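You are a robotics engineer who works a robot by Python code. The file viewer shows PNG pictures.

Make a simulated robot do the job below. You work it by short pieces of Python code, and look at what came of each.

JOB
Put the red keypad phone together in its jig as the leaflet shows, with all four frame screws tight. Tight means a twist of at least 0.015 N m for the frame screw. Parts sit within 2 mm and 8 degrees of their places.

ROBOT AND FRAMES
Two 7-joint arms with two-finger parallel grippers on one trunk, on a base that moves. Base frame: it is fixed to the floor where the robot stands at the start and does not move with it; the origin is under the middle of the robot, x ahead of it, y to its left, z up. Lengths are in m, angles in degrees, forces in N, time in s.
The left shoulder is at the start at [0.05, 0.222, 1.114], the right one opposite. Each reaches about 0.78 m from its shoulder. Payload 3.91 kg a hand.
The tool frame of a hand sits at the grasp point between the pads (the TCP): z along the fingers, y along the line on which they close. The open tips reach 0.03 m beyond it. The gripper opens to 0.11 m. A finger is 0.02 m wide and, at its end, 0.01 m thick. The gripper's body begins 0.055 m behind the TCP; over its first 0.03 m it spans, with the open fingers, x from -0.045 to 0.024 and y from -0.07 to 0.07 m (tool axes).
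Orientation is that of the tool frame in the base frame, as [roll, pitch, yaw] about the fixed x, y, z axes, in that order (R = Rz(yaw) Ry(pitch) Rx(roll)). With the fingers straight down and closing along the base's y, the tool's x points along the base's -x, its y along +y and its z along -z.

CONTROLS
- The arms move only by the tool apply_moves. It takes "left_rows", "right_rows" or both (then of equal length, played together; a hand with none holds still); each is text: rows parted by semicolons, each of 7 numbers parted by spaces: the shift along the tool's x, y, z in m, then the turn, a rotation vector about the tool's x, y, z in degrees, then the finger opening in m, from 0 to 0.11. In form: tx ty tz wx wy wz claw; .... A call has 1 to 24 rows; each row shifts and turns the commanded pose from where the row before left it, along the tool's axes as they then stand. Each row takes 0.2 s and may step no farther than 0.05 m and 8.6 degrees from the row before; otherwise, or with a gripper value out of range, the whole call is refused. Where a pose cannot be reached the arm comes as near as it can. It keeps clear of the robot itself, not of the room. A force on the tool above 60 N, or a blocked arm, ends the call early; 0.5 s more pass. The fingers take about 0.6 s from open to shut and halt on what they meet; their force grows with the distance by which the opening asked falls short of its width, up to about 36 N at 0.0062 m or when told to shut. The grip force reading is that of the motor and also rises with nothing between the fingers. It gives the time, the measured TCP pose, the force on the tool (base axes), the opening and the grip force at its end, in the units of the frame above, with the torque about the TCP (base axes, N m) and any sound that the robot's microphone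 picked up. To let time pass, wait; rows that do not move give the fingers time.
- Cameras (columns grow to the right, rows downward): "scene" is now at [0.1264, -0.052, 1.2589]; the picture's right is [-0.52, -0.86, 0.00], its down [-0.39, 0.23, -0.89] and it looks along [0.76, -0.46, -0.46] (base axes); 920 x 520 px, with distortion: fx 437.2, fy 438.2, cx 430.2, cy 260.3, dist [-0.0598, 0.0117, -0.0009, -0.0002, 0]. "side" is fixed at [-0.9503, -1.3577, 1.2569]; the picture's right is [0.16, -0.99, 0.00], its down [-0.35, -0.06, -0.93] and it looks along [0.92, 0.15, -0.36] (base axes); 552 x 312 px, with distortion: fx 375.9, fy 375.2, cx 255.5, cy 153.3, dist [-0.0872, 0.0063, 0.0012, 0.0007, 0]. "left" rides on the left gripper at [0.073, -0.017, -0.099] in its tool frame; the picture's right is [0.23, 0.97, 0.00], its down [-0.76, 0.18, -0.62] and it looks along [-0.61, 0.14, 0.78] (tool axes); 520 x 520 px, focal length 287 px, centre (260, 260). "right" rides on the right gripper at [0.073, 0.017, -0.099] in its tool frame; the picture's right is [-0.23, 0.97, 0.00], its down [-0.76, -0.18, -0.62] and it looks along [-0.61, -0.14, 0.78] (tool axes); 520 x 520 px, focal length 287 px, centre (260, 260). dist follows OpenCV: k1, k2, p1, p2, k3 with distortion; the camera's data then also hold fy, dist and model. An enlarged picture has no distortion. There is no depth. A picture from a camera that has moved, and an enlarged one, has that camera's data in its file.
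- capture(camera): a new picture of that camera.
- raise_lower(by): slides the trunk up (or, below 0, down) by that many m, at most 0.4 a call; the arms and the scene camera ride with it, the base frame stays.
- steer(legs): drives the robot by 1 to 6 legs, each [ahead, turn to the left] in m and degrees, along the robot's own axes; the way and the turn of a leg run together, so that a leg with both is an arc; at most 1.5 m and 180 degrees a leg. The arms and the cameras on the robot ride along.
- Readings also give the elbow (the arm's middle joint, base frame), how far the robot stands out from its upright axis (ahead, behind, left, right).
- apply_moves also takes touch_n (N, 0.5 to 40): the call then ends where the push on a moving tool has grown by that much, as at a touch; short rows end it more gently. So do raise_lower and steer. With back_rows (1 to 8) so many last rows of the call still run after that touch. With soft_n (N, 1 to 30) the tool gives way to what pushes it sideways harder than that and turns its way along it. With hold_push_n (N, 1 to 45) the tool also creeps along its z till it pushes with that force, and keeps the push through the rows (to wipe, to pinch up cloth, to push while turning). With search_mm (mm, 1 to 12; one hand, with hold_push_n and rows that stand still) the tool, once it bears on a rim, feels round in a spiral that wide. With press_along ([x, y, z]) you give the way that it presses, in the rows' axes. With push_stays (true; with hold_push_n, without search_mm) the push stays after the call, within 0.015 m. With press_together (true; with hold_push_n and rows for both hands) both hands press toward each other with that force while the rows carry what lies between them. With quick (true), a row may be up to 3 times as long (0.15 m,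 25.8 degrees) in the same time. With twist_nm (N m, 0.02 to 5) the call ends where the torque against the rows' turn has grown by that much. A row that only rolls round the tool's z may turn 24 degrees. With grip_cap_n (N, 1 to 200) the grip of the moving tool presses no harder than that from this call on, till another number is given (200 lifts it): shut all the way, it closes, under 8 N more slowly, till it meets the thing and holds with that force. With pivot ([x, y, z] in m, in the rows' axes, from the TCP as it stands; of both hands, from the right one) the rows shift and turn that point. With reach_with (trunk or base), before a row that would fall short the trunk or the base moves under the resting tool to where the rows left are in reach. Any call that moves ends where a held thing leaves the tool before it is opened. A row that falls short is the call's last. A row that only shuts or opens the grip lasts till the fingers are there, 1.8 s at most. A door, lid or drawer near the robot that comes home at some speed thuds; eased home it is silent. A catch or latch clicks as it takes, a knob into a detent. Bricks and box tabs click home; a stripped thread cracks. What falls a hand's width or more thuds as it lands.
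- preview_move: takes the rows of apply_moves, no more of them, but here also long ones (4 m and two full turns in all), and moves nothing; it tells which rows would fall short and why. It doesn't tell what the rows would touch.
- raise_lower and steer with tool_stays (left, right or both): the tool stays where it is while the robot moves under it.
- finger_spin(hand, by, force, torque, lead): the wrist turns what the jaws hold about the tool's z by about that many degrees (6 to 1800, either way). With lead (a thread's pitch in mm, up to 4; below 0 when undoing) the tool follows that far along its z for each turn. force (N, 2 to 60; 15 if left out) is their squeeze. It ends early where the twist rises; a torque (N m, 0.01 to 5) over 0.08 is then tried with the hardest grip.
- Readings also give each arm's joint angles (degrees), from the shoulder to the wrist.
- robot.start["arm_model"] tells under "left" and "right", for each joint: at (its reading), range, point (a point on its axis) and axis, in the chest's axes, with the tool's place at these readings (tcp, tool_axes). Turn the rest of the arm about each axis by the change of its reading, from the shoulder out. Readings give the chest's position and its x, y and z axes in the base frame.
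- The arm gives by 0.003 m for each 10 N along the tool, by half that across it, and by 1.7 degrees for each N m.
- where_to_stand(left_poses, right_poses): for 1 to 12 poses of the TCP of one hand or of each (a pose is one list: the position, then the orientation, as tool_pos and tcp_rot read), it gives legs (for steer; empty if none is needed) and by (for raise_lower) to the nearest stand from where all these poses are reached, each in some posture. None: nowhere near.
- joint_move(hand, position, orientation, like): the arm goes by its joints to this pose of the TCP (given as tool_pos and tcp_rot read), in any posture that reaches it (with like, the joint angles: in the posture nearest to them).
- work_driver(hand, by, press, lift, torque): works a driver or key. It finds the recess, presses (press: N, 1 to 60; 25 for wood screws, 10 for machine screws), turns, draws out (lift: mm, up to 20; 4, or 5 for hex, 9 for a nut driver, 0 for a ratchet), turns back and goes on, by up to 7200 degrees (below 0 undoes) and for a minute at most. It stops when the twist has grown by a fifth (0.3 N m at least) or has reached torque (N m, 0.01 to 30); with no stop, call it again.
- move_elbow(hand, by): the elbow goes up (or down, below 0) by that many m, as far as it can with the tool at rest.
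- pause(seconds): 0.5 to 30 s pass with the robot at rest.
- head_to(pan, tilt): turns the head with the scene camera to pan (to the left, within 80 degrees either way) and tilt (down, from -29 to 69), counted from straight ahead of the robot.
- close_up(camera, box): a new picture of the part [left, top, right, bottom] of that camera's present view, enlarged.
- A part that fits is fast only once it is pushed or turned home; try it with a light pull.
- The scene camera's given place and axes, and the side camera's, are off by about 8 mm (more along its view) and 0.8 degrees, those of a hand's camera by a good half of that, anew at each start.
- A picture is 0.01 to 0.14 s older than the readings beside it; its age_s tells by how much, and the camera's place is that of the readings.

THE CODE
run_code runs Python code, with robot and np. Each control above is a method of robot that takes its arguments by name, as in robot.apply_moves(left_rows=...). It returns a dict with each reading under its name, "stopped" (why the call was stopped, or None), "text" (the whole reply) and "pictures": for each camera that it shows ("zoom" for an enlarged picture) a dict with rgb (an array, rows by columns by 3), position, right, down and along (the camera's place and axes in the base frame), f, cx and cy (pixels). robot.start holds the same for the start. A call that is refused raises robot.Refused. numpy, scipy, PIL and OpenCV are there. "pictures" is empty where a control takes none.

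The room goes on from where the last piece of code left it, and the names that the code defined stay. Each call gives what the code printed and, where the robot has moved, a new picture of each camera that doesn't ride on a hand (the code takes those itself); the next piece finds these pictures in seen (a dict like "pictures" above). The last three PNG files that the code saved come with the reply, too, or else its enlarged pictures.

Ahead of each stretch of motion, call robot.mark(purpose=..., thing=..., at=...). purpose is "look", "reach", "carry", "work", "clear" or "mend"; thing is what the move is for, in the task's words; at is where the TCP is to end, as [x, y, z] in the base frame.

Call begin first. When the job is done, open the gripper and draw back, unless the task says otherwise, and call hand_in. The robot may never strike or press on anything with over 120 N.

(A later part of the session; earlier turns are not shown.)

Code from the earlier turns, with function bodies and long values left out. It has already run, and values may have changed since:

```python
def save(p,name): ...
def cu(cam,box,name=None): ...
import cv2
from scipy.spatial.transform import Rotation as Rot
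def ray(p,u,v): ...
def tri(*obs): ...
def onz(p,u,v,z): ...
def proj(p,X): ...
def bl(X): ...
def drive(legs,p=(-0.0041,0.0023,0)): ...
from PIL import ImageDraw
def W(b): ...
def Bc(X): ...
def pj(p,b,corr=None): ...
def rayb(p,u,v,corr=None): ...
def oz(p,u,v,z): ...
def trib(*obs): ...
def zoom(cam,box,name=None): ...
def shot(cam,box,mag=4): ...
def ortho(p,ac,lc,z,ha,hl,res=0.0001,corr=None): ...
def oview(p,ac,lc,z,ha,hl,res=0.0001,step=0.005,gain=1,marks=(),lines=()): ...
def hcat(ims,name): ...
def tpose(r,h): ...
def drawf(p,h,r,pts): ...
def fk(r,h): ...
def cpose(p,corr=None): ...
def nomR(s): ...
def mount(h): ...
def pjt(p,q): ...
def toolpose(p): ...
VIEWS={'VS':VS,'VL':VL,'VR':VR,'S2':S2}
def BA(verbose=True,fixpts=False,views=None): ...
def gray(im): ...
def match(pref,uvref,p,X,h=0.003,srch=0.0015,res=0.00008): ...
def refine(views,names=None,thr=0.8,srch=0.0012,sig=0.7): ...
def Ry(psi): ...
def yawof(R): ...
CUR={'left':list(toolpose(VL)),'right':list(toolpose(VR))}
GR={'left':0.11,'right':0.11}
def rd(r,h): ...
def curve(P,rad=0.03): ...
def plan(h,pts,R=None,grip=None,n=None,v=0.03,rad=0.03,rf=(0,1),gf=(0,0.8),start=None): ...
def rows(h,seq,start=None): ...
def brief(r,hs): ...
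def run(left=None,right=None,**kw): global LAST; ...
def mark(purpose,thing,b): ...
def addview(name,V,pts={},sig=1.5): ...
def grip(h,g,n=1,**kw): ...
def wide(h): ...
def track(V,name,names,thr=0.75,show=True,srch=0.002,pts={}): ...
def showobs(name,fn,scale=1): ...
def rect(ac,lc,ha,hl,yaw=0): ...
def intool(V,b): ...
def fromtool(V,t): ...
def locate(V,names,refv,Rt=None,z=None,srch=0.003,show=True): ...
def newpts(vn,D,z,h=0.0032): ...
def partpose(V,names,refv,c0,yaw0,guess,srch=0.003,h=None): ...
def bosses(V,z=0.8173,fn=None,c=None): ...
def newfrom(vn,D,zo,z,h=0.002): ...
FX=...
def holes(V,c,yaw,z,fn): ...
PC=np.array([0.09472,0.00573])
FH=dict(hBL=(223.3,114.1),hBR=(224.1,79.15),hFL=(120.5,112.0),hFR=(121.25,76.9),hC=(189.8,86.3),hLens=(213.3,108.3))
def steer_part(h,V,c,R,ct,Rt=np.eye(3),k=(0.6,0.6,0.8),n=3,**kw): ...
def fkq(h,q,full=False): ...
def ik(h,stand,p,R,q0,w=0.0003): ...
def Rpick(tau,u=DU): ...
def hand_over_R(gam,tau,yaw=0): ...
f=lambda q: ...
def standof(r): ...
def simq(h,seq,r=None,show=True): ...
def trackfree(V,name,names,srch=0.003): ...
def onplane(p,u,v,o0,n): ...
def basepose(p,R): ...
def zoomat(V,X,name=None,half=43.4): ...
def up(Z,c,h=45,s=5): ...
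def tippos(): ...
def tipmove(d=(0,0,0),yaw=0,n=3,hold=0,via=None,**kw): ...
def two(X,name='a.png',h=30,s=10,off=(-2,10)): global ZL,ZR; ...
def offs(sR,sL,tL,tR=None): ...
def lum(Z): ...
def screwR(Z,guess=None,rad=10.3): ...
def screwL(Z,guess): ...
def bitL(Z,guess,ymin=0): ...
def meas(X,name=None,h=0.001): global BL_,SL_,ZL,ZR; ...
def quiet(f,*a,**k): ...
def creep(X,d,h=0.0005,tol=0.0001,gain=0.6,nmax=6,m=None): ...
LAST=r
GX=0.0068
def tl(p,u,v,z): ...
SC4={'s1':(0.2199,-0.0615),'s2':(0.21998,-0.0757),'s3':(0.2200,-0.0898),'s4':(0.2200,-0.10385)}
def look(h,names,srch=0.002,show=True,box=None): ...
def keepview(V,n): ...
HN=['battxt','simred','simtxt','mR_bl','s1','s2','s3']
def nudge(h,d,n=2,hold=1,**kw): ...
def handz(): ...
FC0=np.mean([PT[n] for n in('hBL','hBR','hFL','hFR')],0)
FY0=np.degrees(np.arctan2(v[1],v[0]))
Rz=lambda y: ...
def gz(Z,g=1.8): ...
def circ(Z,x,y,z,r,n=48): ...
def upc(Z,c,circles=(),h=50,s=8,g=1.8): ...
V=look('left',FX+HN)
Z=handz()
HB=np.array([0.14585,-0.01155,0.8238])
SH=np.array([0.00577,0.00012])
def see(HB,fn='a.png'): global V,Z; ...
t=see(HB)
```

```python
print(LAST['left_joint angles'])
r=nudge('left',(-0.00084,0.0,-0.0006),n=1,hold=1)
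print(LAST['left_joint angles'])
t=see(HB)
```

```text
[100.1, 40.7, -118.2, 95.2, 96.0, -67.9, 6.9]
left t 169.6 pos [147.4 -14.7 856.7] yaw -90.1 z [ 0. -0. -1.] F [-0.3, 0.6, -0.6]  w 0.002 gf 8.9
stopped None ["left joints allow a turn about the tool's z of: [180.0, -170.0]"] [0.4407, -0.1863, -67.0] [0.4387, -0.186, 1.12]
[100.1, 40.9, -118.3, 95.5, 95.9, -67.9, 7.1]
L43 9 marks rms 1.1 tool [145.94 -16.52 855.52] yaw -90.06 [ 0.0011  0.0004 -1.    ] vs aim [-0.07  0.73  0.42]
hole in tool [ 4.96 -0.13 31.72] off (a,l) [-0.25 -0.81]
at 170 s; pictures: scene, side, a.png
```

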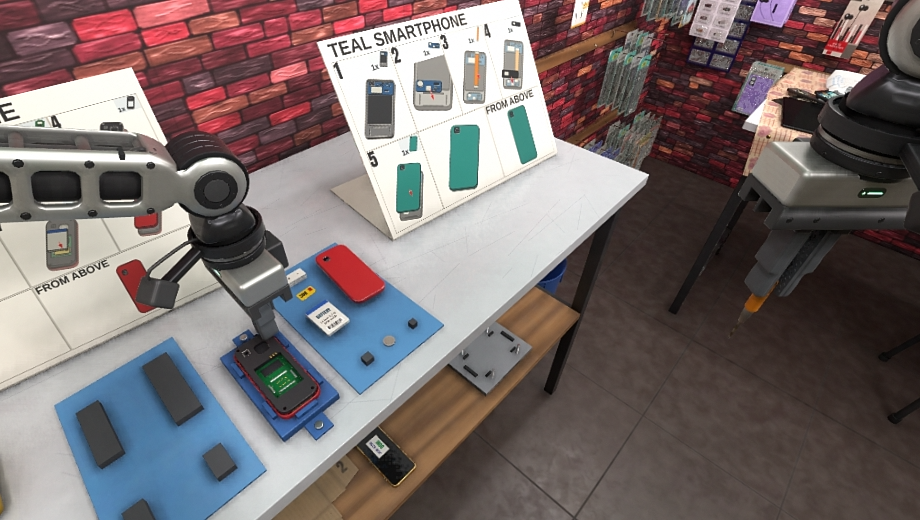

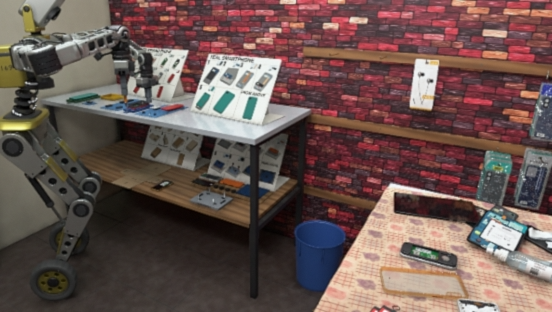

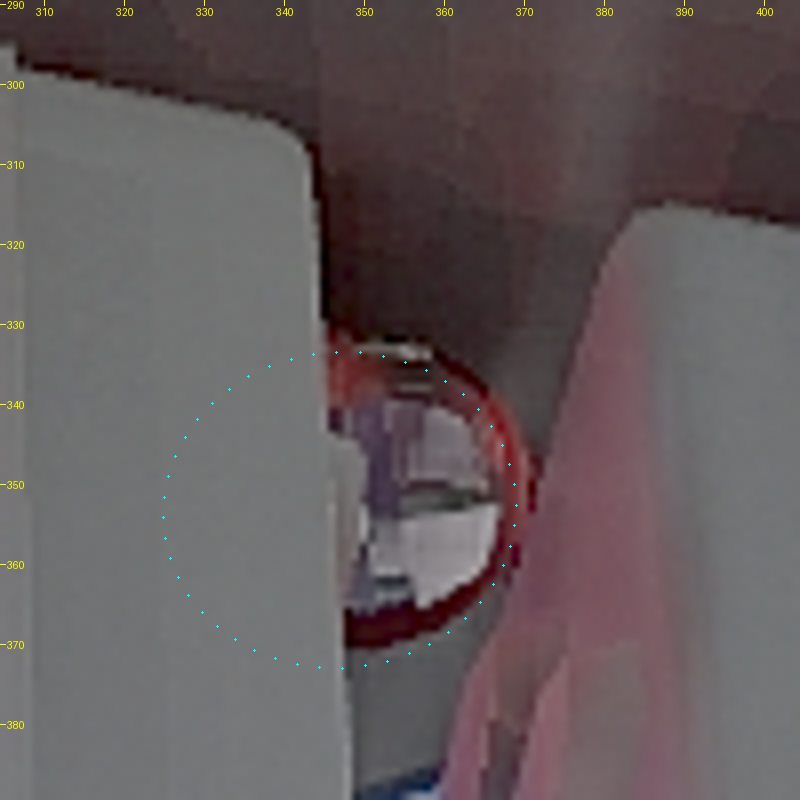

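```python
from scipy.ndimage import map_coordinates
def vis(uv):
    u,v=uv[...,0],uv[...,1]
    left=np.where(v<304,-1e9,344.5+(v-310)*0.045+2)       # edge of the near finger
    right=np.where(v<314,1e9,381-(v-320)*0.29-2.5)
    scr=(((u-352)/17)**2+((v-351)/17)**2<1)|(((u-351.5)/10)**2+((v-334)/9)**2<1)
    return (u>left)&(u<right)&~scr
def rimfit(Z,t,srch=0.0006,r=0.00185):
    im=Z['rgb'].astype(float);red=cv2.GaussianBlur((im[...,0]+3)/(im.sum(-1)+9),(0,0),0.7)
    best=(-9,None)
    for dx in np.arange(-srch,srch+1e-9,0.00003):
        for dy in np.arange(-srch,srch+1e-9,0.00003):
            a=circ(Z,t[0]+dx,t[1]+dy,t[2],r-0.00011,120);b=circ(Z,t[0]+dx,t[1]+dy,t[2],r+0.00011,120);m=vis((a+b)/2)
            if m.sum()<8:continue
            d=map_coordinates(red,a[m].T[::-1],order=1)-map_coordinates(red,b[m].T[::-1],order=1)
            s=np.clip(d,-0.1,0.1).sum()/np.sqrt(m.sum())
            if s>best[0]:best=(s,np.array([t[0]+dx,t[1]+dy,t[2]]))
    return best[1],best[0]
t2,s=rimfit(Z,t);print(t2*1000,s,fromtool(V,t2)*1000)
upc(Z,(355,340),[(*t,0.00185),(*t2,0.00185)]).save('a.png')
```

```text
[ 5.2887 -0.0437 31.7249] 0.5830951894845301 [145.9403 -11.2201 823.8002]
at 170 s; pictures: a.png
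```

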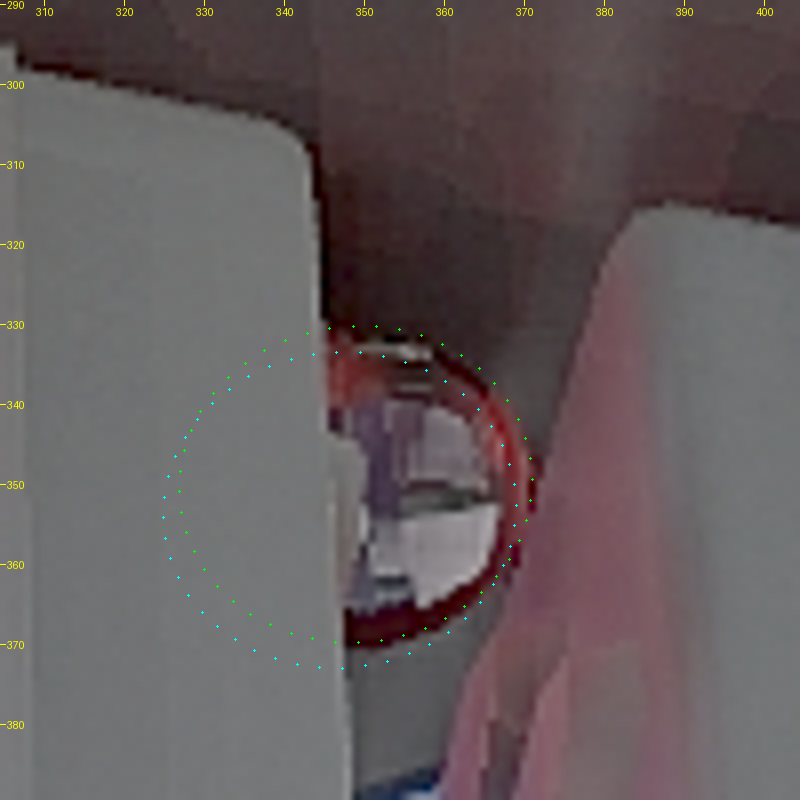

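```python
c,Rp=partpose(V,list(FH),'L22',FC0,FY0,(np.r_[PC,0.8238],-0.3))
c,Rp=partpose(VIEWS['L29'],list(FH),'L22',FC0,FY0,(np.r_[PC,0.8238],-0.3))
hcat([oview(v,0.122,0.006,0.8238,0.032,0.028,0.0001,gain=2.2) for v in (VIEWS['L29'],V)],'a.png')
save(gz(V,1.5),'b.png')
```

```text
5 marks; centre [ 94.55   6.52 824.22] rot about a,l,z [ 0.18 -0.15 -0.22] rms 0.34
6 marks; centre [ 94.39   6.42 823.86] rot about a,l,z [ 0.05  0.09 -0.35] rms 0.05
at 170 s; pictures: a.png
```

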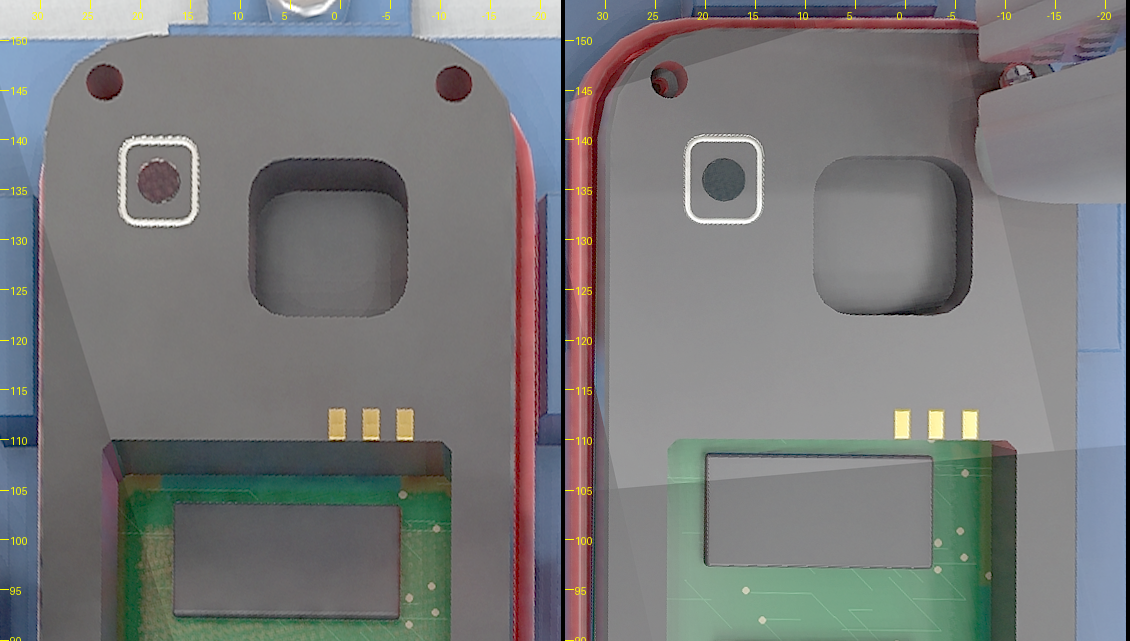

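```python
r=nudge('left',(-0.0001,-0.0003,-0.0004),n=1,hold=2)
t=see(HB);t2,s=rimfit(Z,t);print(t2*1000,s,fromtool(V,t2)*1000)
t3,s=rimfit(Z,np.array([t2[0],t2[1],0.0312]));print(t3*1000,s)
upc(Z,(355,340),[(*t,0.00185),(*t2,0.00185)]).save('a.png')
```

```text
left t 170.3 pos [146.8 -16.2 854.2] yaw -90.1 z [ 0. -0. -1.] F [0.5, 0.8, 0.7] [-0.19, -0.09, 0.11] w 0.002 gf 8.9
stopped None ["left joints allow a turn about the tool's z of: [180.0, -170.0]"] [0.4407, -0.1863, -67.0] [0.4387, -0.186, 1.12]
L44 9 marks rms 1.2 tool [145.25 -17.22 854.76] yaw -90.04 [ 0.0022  0.001  -1.    ] vs aim [-0.66  0.33  0.06]
hole in tool [ 5.64  0.53 30.96] off (a,l) [ 0.41 -0.13]
[ 5.8807  0.5012 30.9629] 0.5291502622129183 [145.8202 -11.31   823.8002]
[ 5.7607  0.5312 31.2   ] 0.5291502622129183
at 170 s; pictures: scene, side, a.png
```

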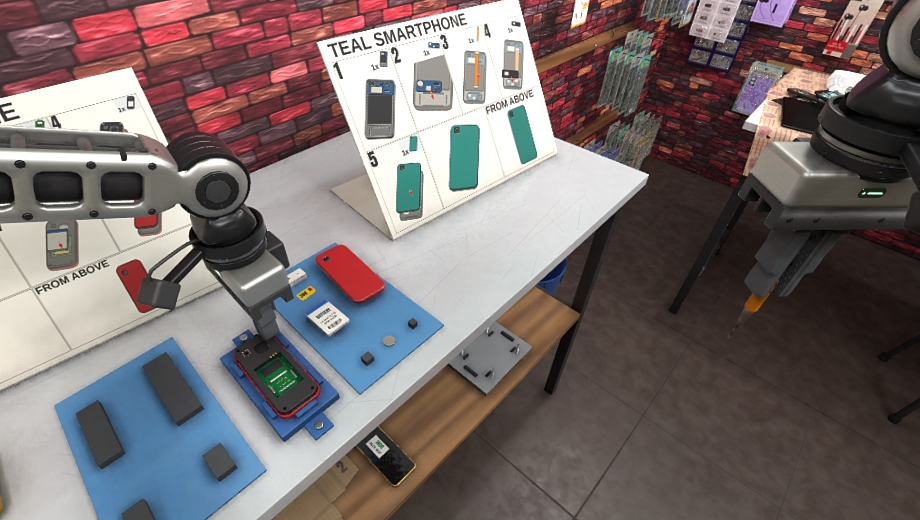

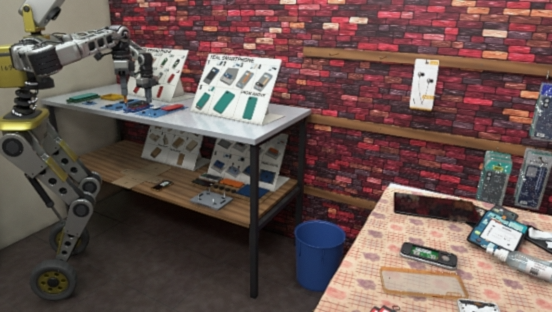

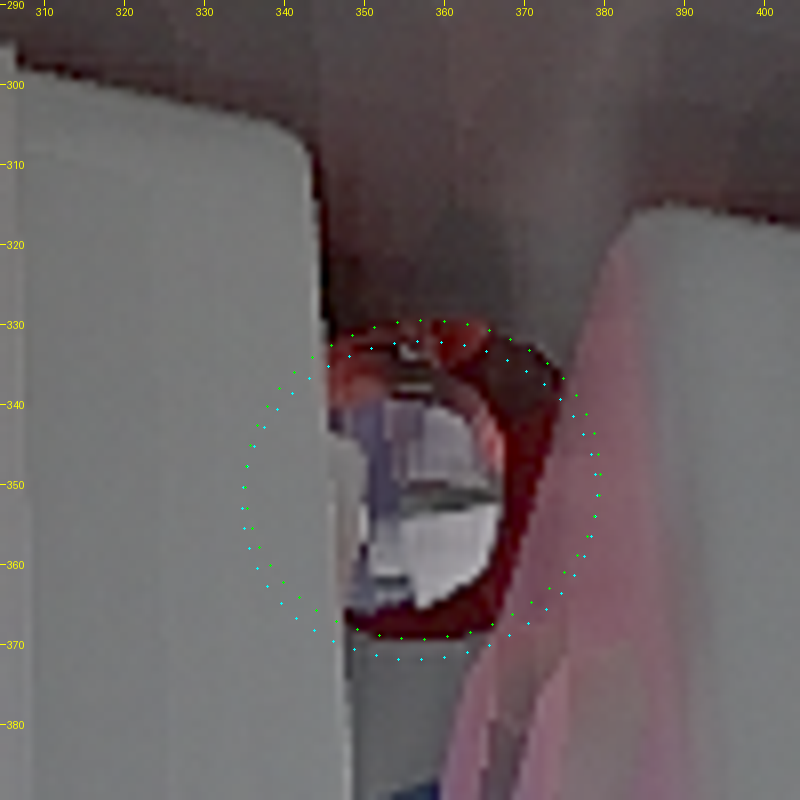

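```python
LW=0.19
def wrist(h,da,dl,dz=0,L=0.222,hold=1,**kw):
    p,R=CUR[h];w=p-R[:,2]*LW
    Q=Rot.from_rotvec([dl/L,-da/L,0]).as_matrix()
    s=(w+Q@(p-w)+[0,0,dz],Q@R,GR[h])
    return run(**{h:[s]*(1+hold)},**kw)
print(LAST['left_joint angles'])
r=wrist('left',0.0004,0)
print(LAST['left_joint angles'])
t=see(HB);t3,s=rimfit(Z,np.array([t[0],t[1],0.0312]));print(t3*1000,s)
upc(Z,(355,340),[(*t,0.00185),(*t3,0.00185)]).save('a.png')
```

```text
[100.0, 40.7, -118.2, 95.4, 95.8, -67.8, 7.2]
left t 170.8 pos [146.8 -16.2 854.2] yaw -90.1 z [ 0. -0. -1.] F [-0.2, 0.2, -0.3]  w 0.002 gf 8.9
stopped None ["left joints allow a turn about the tool's z of: [180.0, -170.0]"] [0.4407, -0.1863, -67.0] [0.4387, -0.186, 1.12]
[100.0, 40.7, -118.3, 95.4, 95.8, -67.8, 7.2]
L45 9 marks rms 1.2 tool [145.27 -17.24 854.67] yaw -90.06 [ 0.0022  0.0012 -1.    ] vs aim [-0.98  0.31 -0.04]
hole in tool [ 5.65  0.51 30.87] off (a,l) [ 0.39 -0.12]
[ 5.8009  0.3866 31.2   ] 0.5364821734658425
at 171 s; pictures: scene, side, a.png
```

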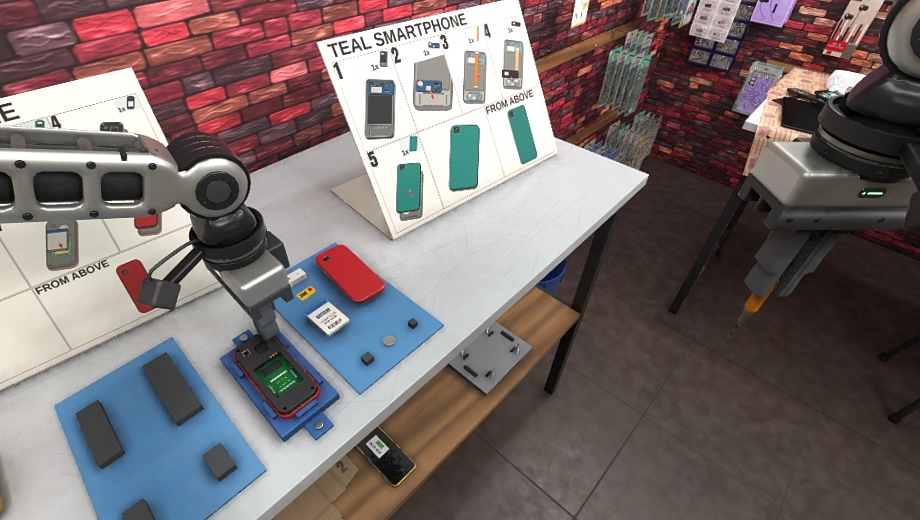

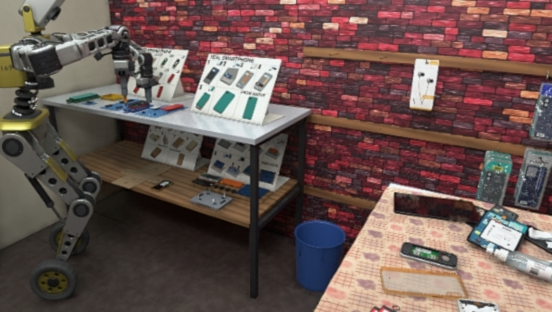

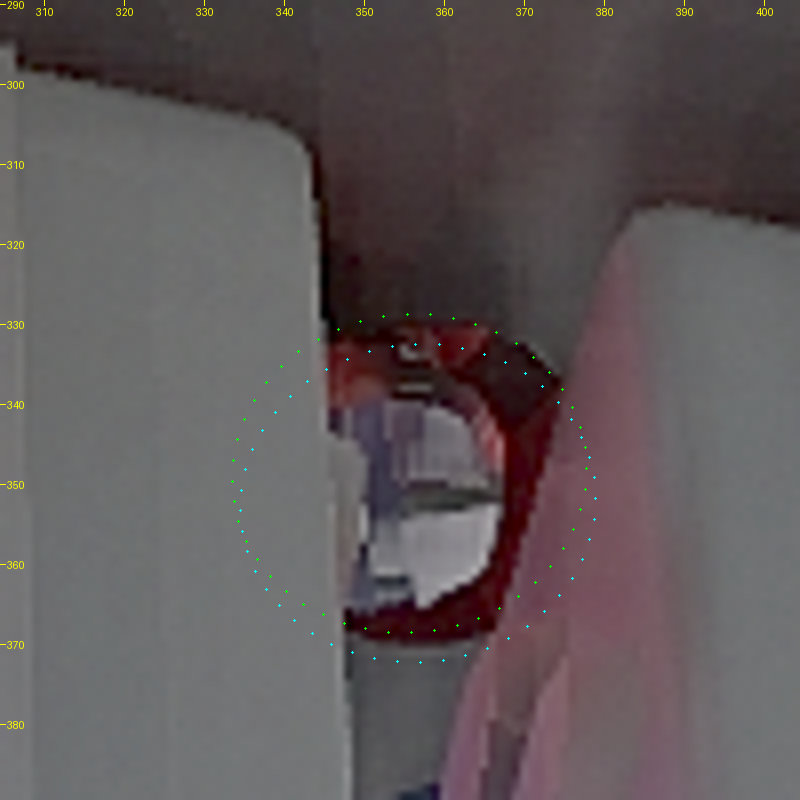

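```python
p,R=CUR['left'];Rn=Ry(-93)
r=run(left=[(p+[-0.00034,0,0],Rn,GR['left'])]*2)
print(LAST['left_joint angles'])
t=see(HB);t3,s=rimfit(Z,np.array([t[0],t[1],0.0312]));print(t3*1000,s)
upc(Z,(355,340),[(*t,0.00185),(*t3,0.00185)]).save('a.png')
```

```text
left t 171.3 pos [147.2 -15.8 854.2] yaw -92.7 z [-0.004 -0.009 -1.   ] F [0.3, 0.1, 0.4]  w 0.002 gf 8.6
stopped None ["left joints allow a turn about the tool's z of: [170.0, -170.0]"] [0.4407, -0.1863, -67.0] [0.4387, -0.1859, 1.12]
[99.7, 41.1, -117.9, 95.4, 95.9, -67.7, 4.3]
L46 9 marks rms 1.2 tool [145.72 -17.   854.74] yaw -92.53 [-0.0046 -0.0048 -1.    ] vs aim [-0.19  0.55  0.04]
hole in tool [ 5.61  0.02 30.91] off (a,l) [-0.1  -0.16]
[ 5.6377  0.0536 31.2   ] 0.5499920329806945
at 171 s; pictures: scene, side, a.png
```

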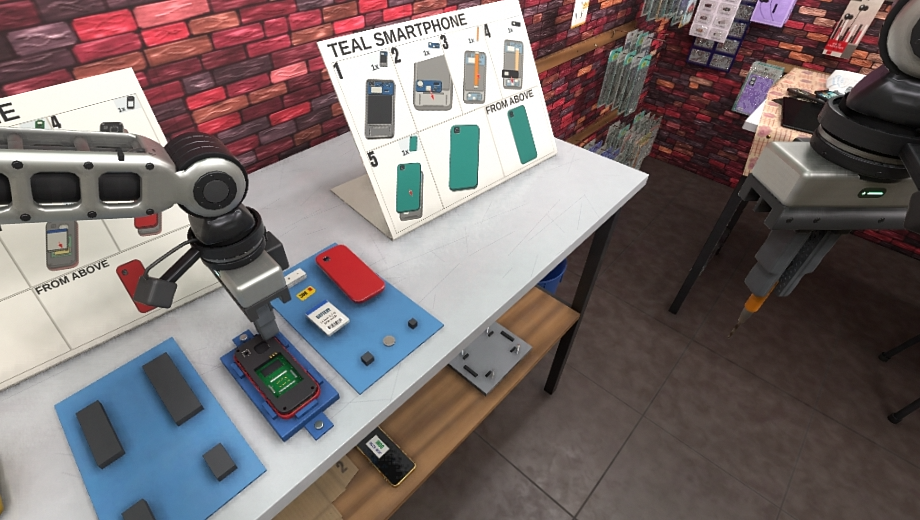

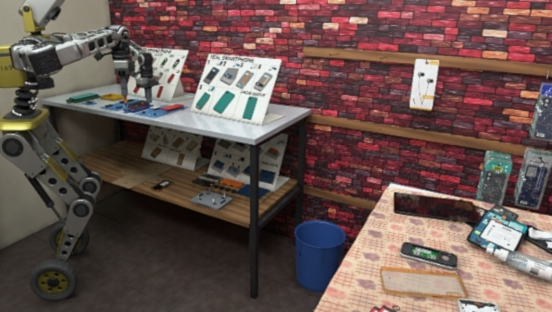

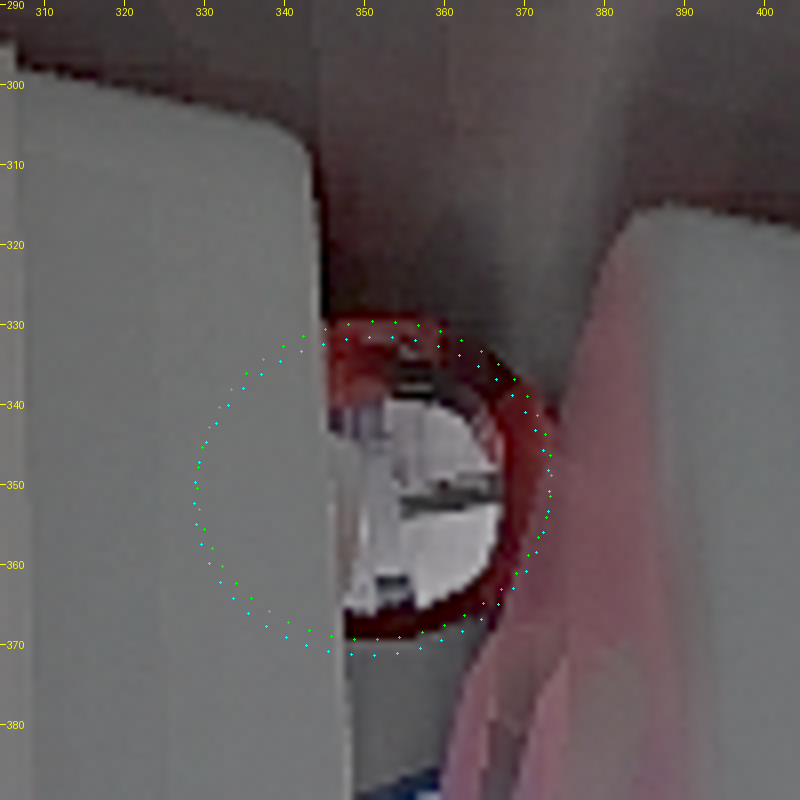

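```python
mark('clear','frame screw',CUR['left'][0])
r=grip('left',0.008,n=1)
V=look('left',FX+HN);Z=handz();Z['e']=V['e'];t=intool(V,HB)
upc(Z,(355,340),[(*t3,0.00185)],g=2.2).save('a.png')
```

```text
left t 171.9 pos [147.1 -16.  854.2] yaw -92.7 z [-0.004 -0.009 -1.   ] F [0.6, -0.5, -0.5] [0.07, -0.17, -0.38] w 0.0076 gf 0.1
stopped None ["left joints allow a turn about the tool's z of: [170.0, -170.0]"] [0.4407, -0.1863, -67.0] [0.4386, -0.186, 1.12]
L47 9 marks rms 1.3 tool [145.56 -17.11 854.75] yaw -92.57 [-0.005  -0.0051 -1.    ] vs aim [-0.36  0.44  0.05]
at 172 s; pictures: scene, side, a.png
```

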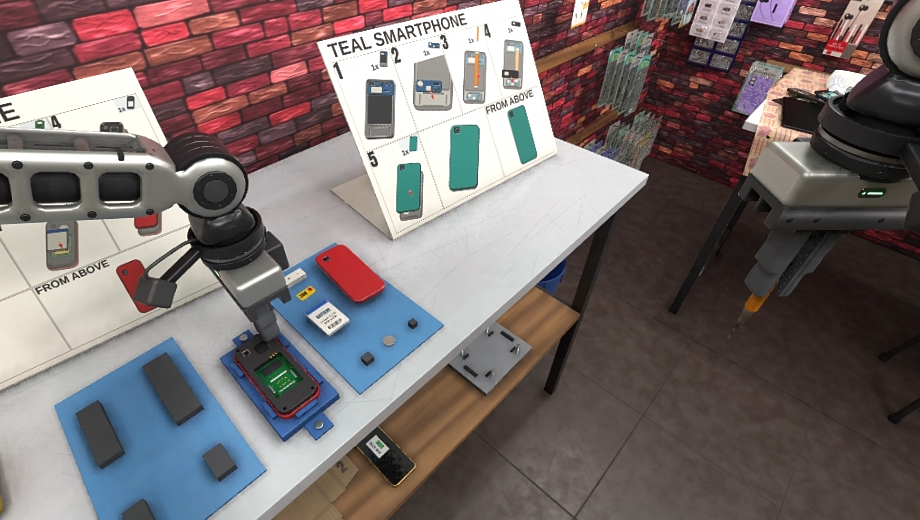

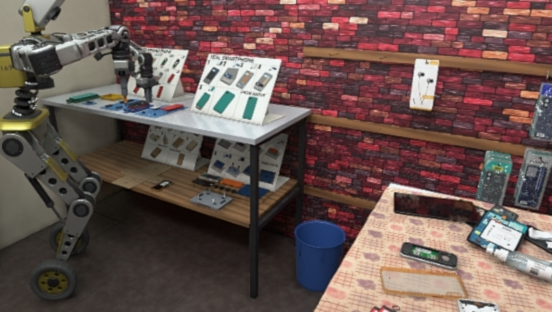

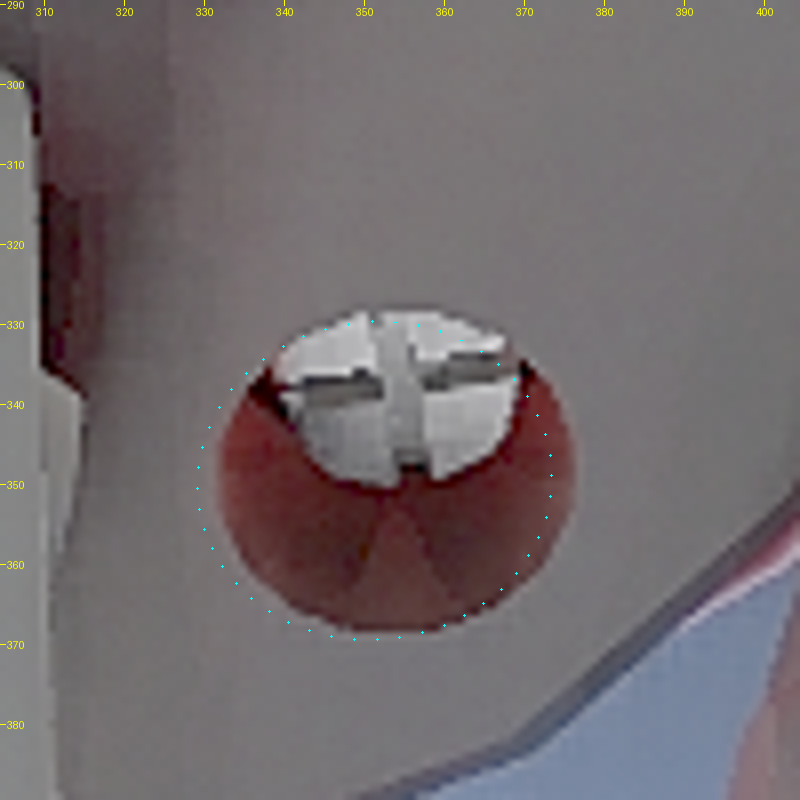

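```python
print(SC4,GX)
s=SC4['s3'] if isinstance(SC4,dict) else SC4[2]
tgt=np.array([s[0]+0.0003,s[1]-0.0058,0.8425])
mark('reach','frame screw',tgt)
p=CUR['left'][0]
seq=plan('left',[p+[0,0,0.014],np.r_[tgt[:2],0.868],tgt],R=Ry(-90),rad=0.015,v=0.022)
r=run(left=seq+[seq[-1]])
V=look('left',FX+HN);Z=handz();Z['e']=V['e'];t=intool(V,np.r_[s[:2],0.81085]);print(t*1000)
save(Z,'b.png')
upc(Z,(355,340),[(*t,0.0013)],g=1.2).save('a.png')
```

```text
{'s1': (0.2199, -0.0615), 's2': (0.21998, -0.0757), 's3': (0.22, -0.0898), 's4': (0.22, -0.10385)} 0.0068
left t 173.9 pos [220.1 -95.6 844.3] yaw -90.0 z [-0.    -0.002 -1.   ] F [0.1, -0.1, -0.5]  w 0.0076 gf 0.0
stopped None ["left joints allow a turn about the tool's z of: [160.0, -190.0]"] [0.4407, -0.1863, -67.0] [0.4396, -0.1851, 1.1101]
L48 6 marks rms 0.4 tool [220.19 -96.11 842.76] yaw -89.86 [-0.0005 -0.0007 -1.    ] vs aim [-0.11 -0.51  0.26]
[ 6.3366 -0.1594 31.9022]
at 174 s; pictures: scene, side, b.png, a.png
```

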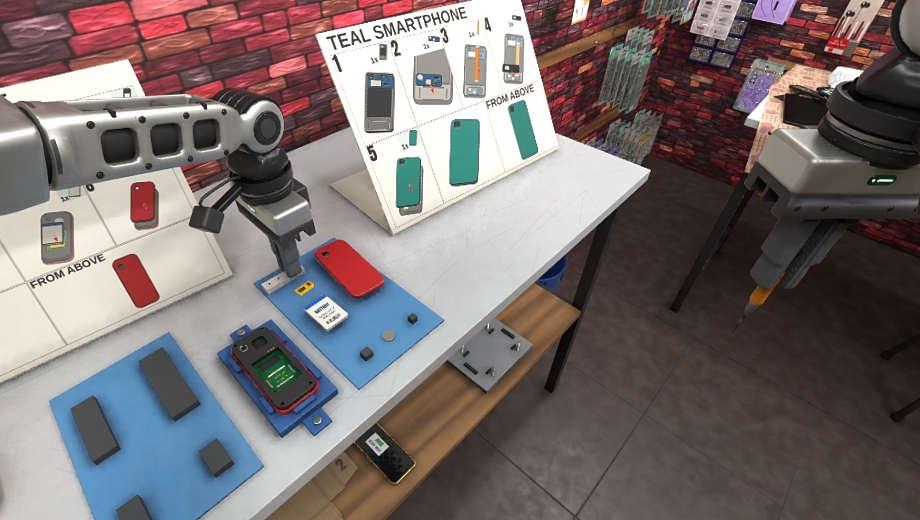

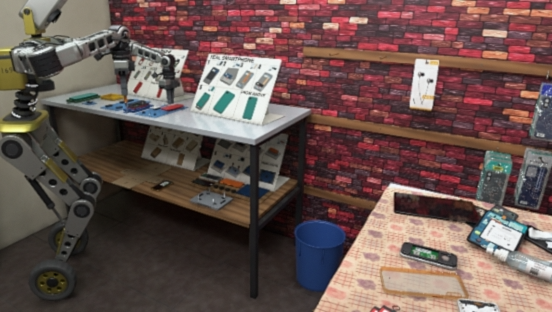

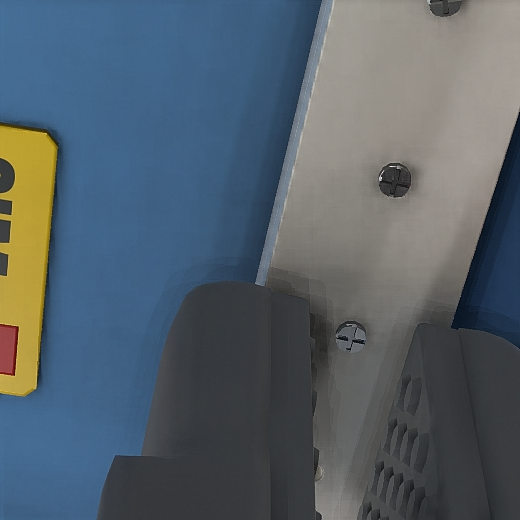

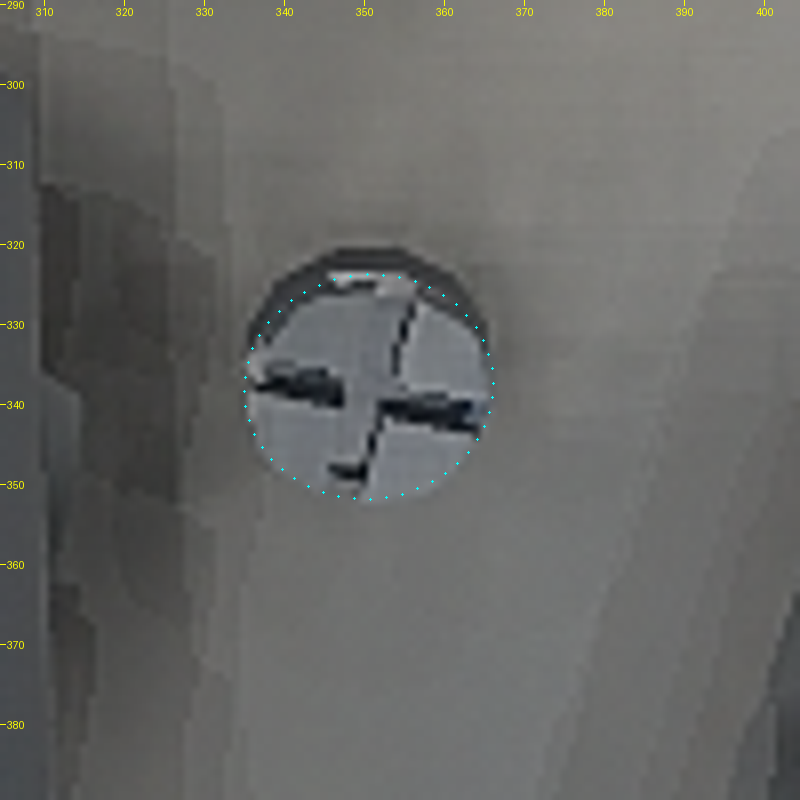

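```python
r=nudge('left',(-0.0001,0.0002,-0.0021),n=2,hold=2)
V=look('left',FX+HN);Z=handz();Z['e']=V['e'];t=intool(V,np.r_[s[:2],0.81085]);print(t*1000)
upc(Z,(355,340),[(*t,0.0013)],g=1.2).save('a.png')
```

```text
left t 174.7 pos [220.7 -93.7 842.1] yaw -90.0 z [-0.    -0.002 -1.   ] F [-0.2, -0.2, 1.7] [-0.31, -0.04, 1.03] w 0.0076 gf 0.0
stopped None ["left joints allow a turn about the tool's z of: [160.0, -190.0]"] [0.4407, -0.1863, -67.0] [0.4394, -0.1849, 1.1102]
L49 6 marks rms 0.4 tool [219.55 -95.44 841.1 ] yaw -89.92 [-0.0003 -0.0012 -1.    ] vs aim [-0.65 -0.04  0.7 ]
[ 5.6776  0.4639 30.2455]
at 175 s; pictures: scene, side, a.png
```

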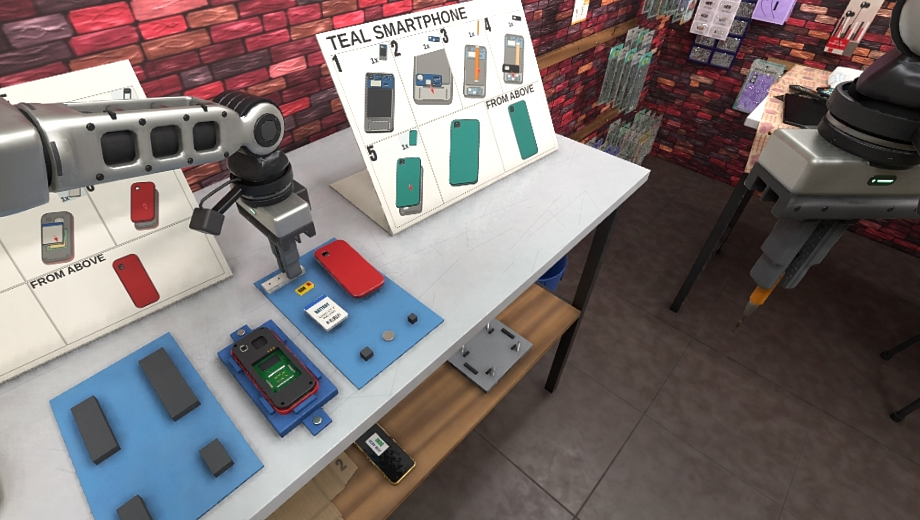

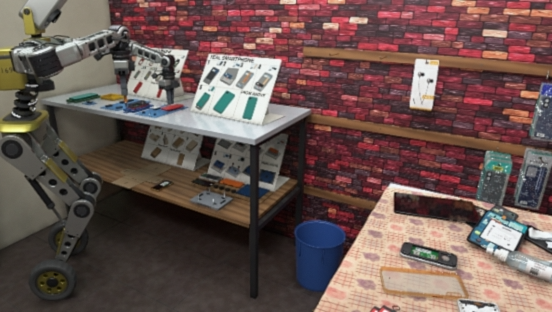

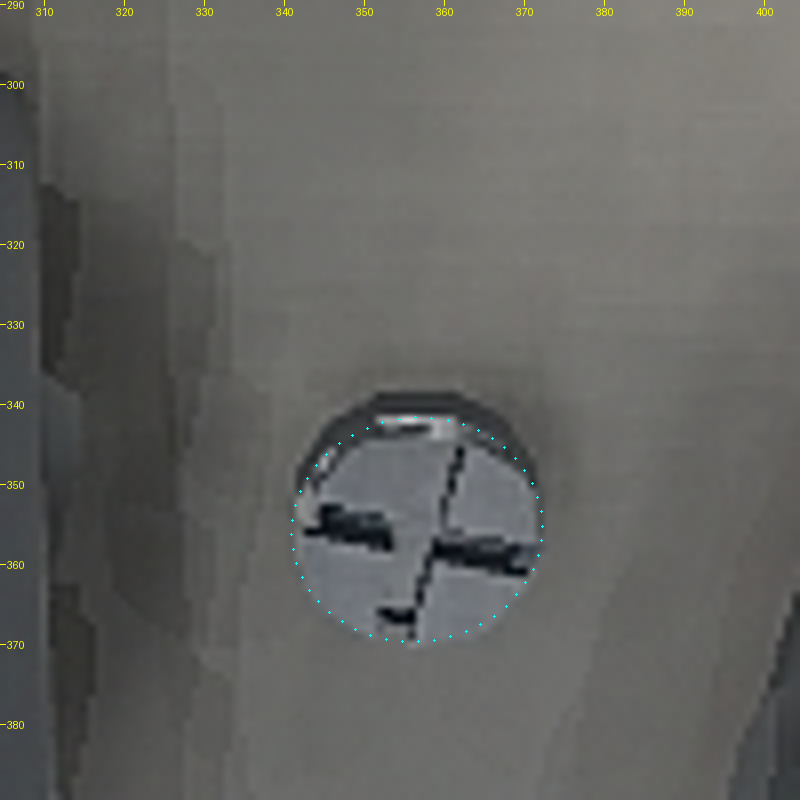

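```python
r=grip('left',0.0008,n=2,grip_cap_n=7)
Z0=handz()
hcat([upc(Z0,(355,345),g=1.2,h=35)],'a.png')
```

```text
left t 175.5 pos [220.9 -93.7 842.1] yaw -90.0 z [ 0.002 -0.002 -1.   ] F [0.6, -0.7, 2.1] [0.14, -0.14, 2.37] w 0.0018 gf 8.8
stopped None ["left joints allow a turn about the tool's z of: [160.0, -190.0]"] [0.4407, -0.1863, -67.0] [0.4395, -0.185, 1.1101]
at 176 s; pictures: scene, side, a.png
```

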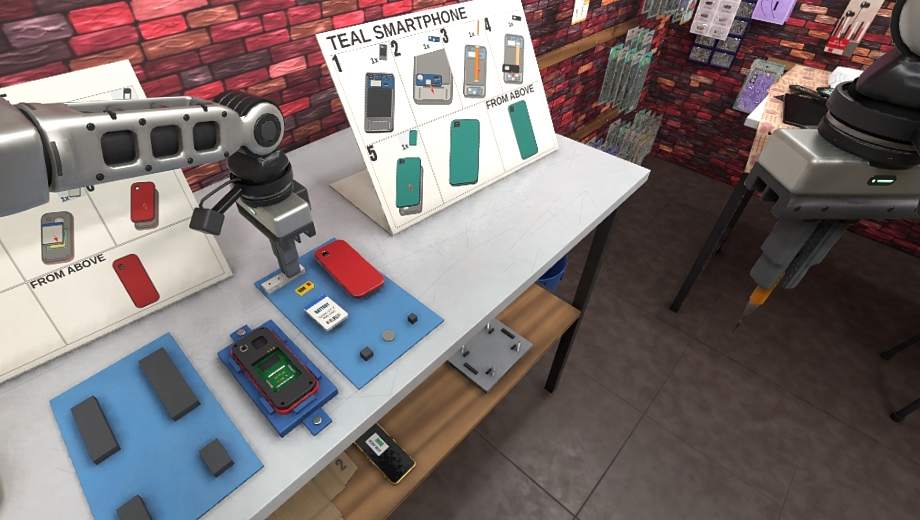

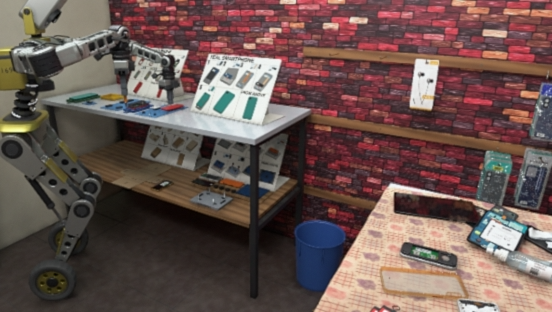

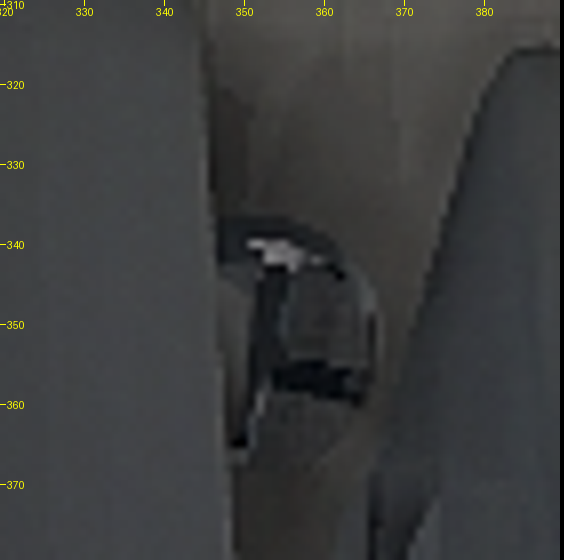

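```python
HB=np.array([0.1461,0.0237,0.8236])
tgt=np.array([HB[0]+0.0003,HB[1]-0.0057,0.8610])
mark('carry','frame screw',np.r_[tgt[:2],0.855])
p=CUR['left'][0]
s1=plan('left',[p+[0,0,0.006]],n=2)
s2=plan('left',[p+[0,0,0.03],np.r_[tgt[:2],0.874],tgt],rad=0.018,v=0.024,start=s1[-1][:2])
r=run(left=s1+s2+[s2[-1]])
V=look('left',FX+HN);Z=handz();Z['e']=V['e'];t=intool(V,HB);print(t*1000)
save(Z,'b.png')
upc(Z,(355,330),[(*t,0.00185),(0.00565,0,0.0339,0.0007),(0.00565,0,0.03027,0.0013)]).save('a.png')
```

```text
left t 177.9 pos [145.8  18.1 862.7] yaw -89.9 z [ 0.002 -0.003 -1.   ] F [0.5, -1.1, 0.1]  w 0.002 gf 10.0
stopped None ["left joints allow a turn about the tool's z of: [180.0, -160.0]"] [0.4407, -0.1863, -67.0] [0.4372, -0.1868, 1.1117]
L50 8 marks rms 2.6 tool [145.24  17.47 861.41] yaw -89.88 [ 0.0013 -0.0038 -1.    ] vs aim [-1.16 -0.53  0.41]
[ 6.3672  0.8275 37.7904]
at 178 s; pictures: scene, side, b.png, a.png
```

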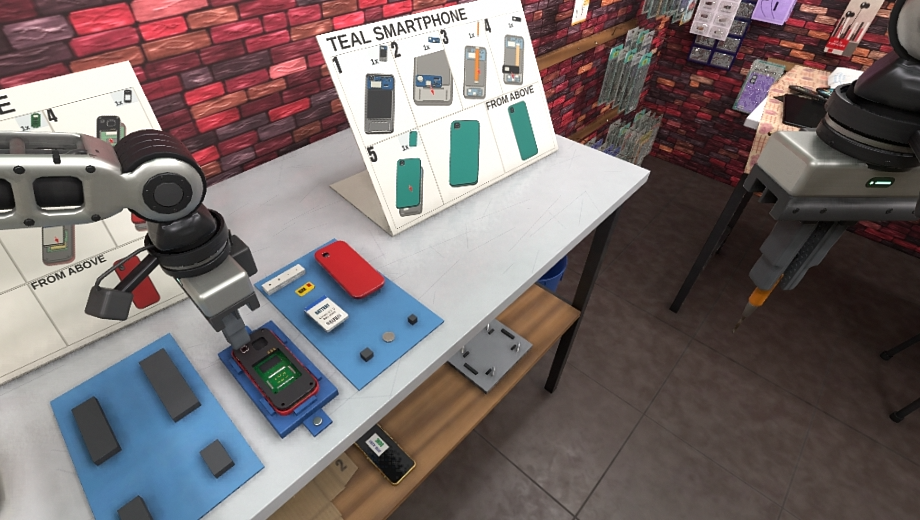

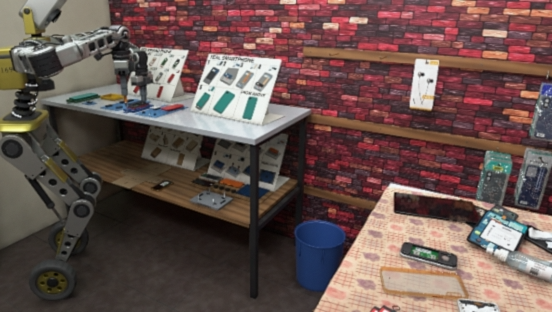

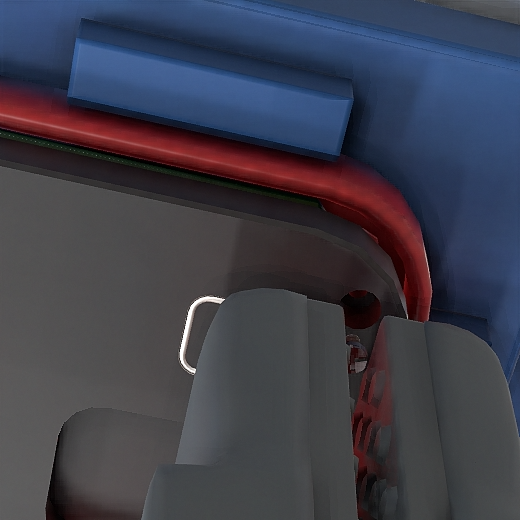

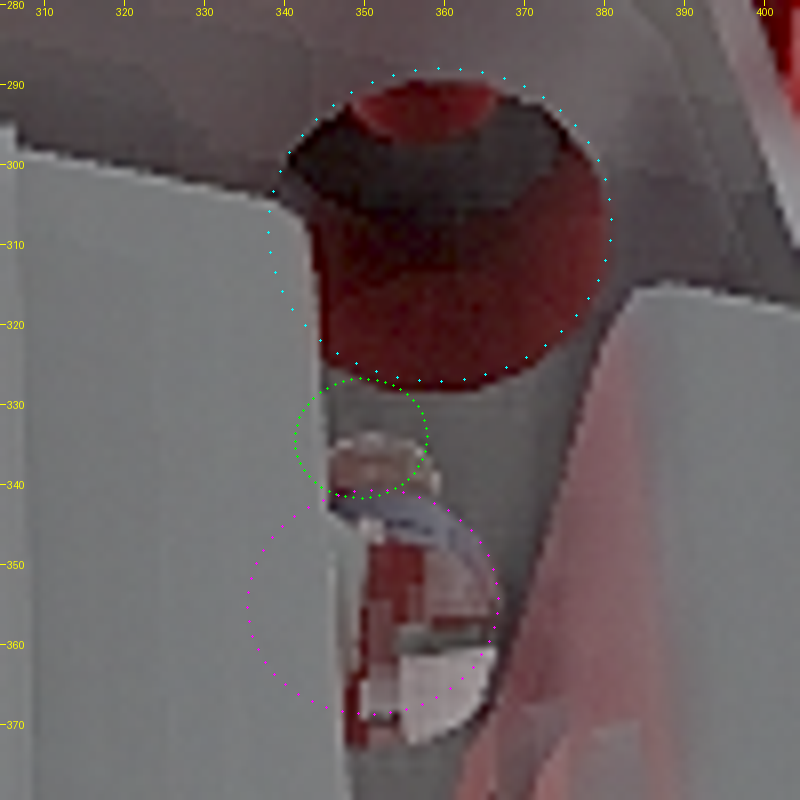

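```python
SH=tl(Z,351.3,341,0.0339)[:2];hb=tl(Z,359.3,309,t[2]);HB=fromtool(V,hb);print(SH*1000,hb*1000,HB*1000)
q,Q=toolpose(V);want=q+Q@np.r_[hb[:2]-SH,0];print(want*1000)
aim=np.array([want[0]+0.0007,want[1]+0.0002,0.8556])
seq=plan('left',[np.r_[aim[:2],0.859],aim],n=3,rad=0.001)
r=run(left=seq+[seq[-1]])
SV=(0,7)
def vis(uv):
    u,v=uv[...,0],uv[...,1]
    left=np.where(v<304,-1e9,344.5+(v-310)*0.045+2)
    right=np.where(v<314,1e9,381-(v-320)*0.29-2.5)
    scr=(((u-352-SV[0])/17)**2+((v-351-SV[1])/17)**2<1)|(((u-351.5-SV[0])/10)**2+((v-334-SV[1])/9)**2<1)
    return (u>left)&(u<right)&~scr
def see2(HB):
    t=see(HB);t3,s=rimfit(Z,np.array([t[0],t[1],max(t[2]+0.0002,0.0312)]));print('fit',(t3*1000).round(2),'%.2f'%s,'off (a,l)',((t3[:2]-SH)[::-1]*1000).round(2))
    upc(Z,(355,345),[(*t,0.00185),(*t3,0.00185)]).save('a.png');return t,t3
t,t3=see2(HB)
```

```text
[5.0722 0.2892] [ 6.2496  0.84   37.7904] [146.1128  23.5824 823.6005]
[145.7861  18.6516 861.4092]
left t 178.9 pos [146.1  18.8 855.6] yaw -90.0 z [-0.    -0.002 -1.   ] F [0.1, -0.4, 0.1]  w 0.002 gf 8.9
stopped None ["left joints allow a turn about the tool's z of: [180.0, -160.0]"] [0.4407, -0.1863, -67.0] [0.4372, -0.1868, 1.1117]
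L51 8 marks rms 2.6 tool [145.65  18.45 855.52] yaw -89.94 [ 0.0009 -0.0038 -1.    ] vs aim [-0.84 -0.4  -0.08]
hole in tool [ 5.25  0.44 31.9 ] off (a,l) [0.15 0.18]
fit [ 5.19  0.29 32.1 ] 0.51 off (a,l) [0.   0.12]
at 179 s; pictures: scene, side, a.png
```

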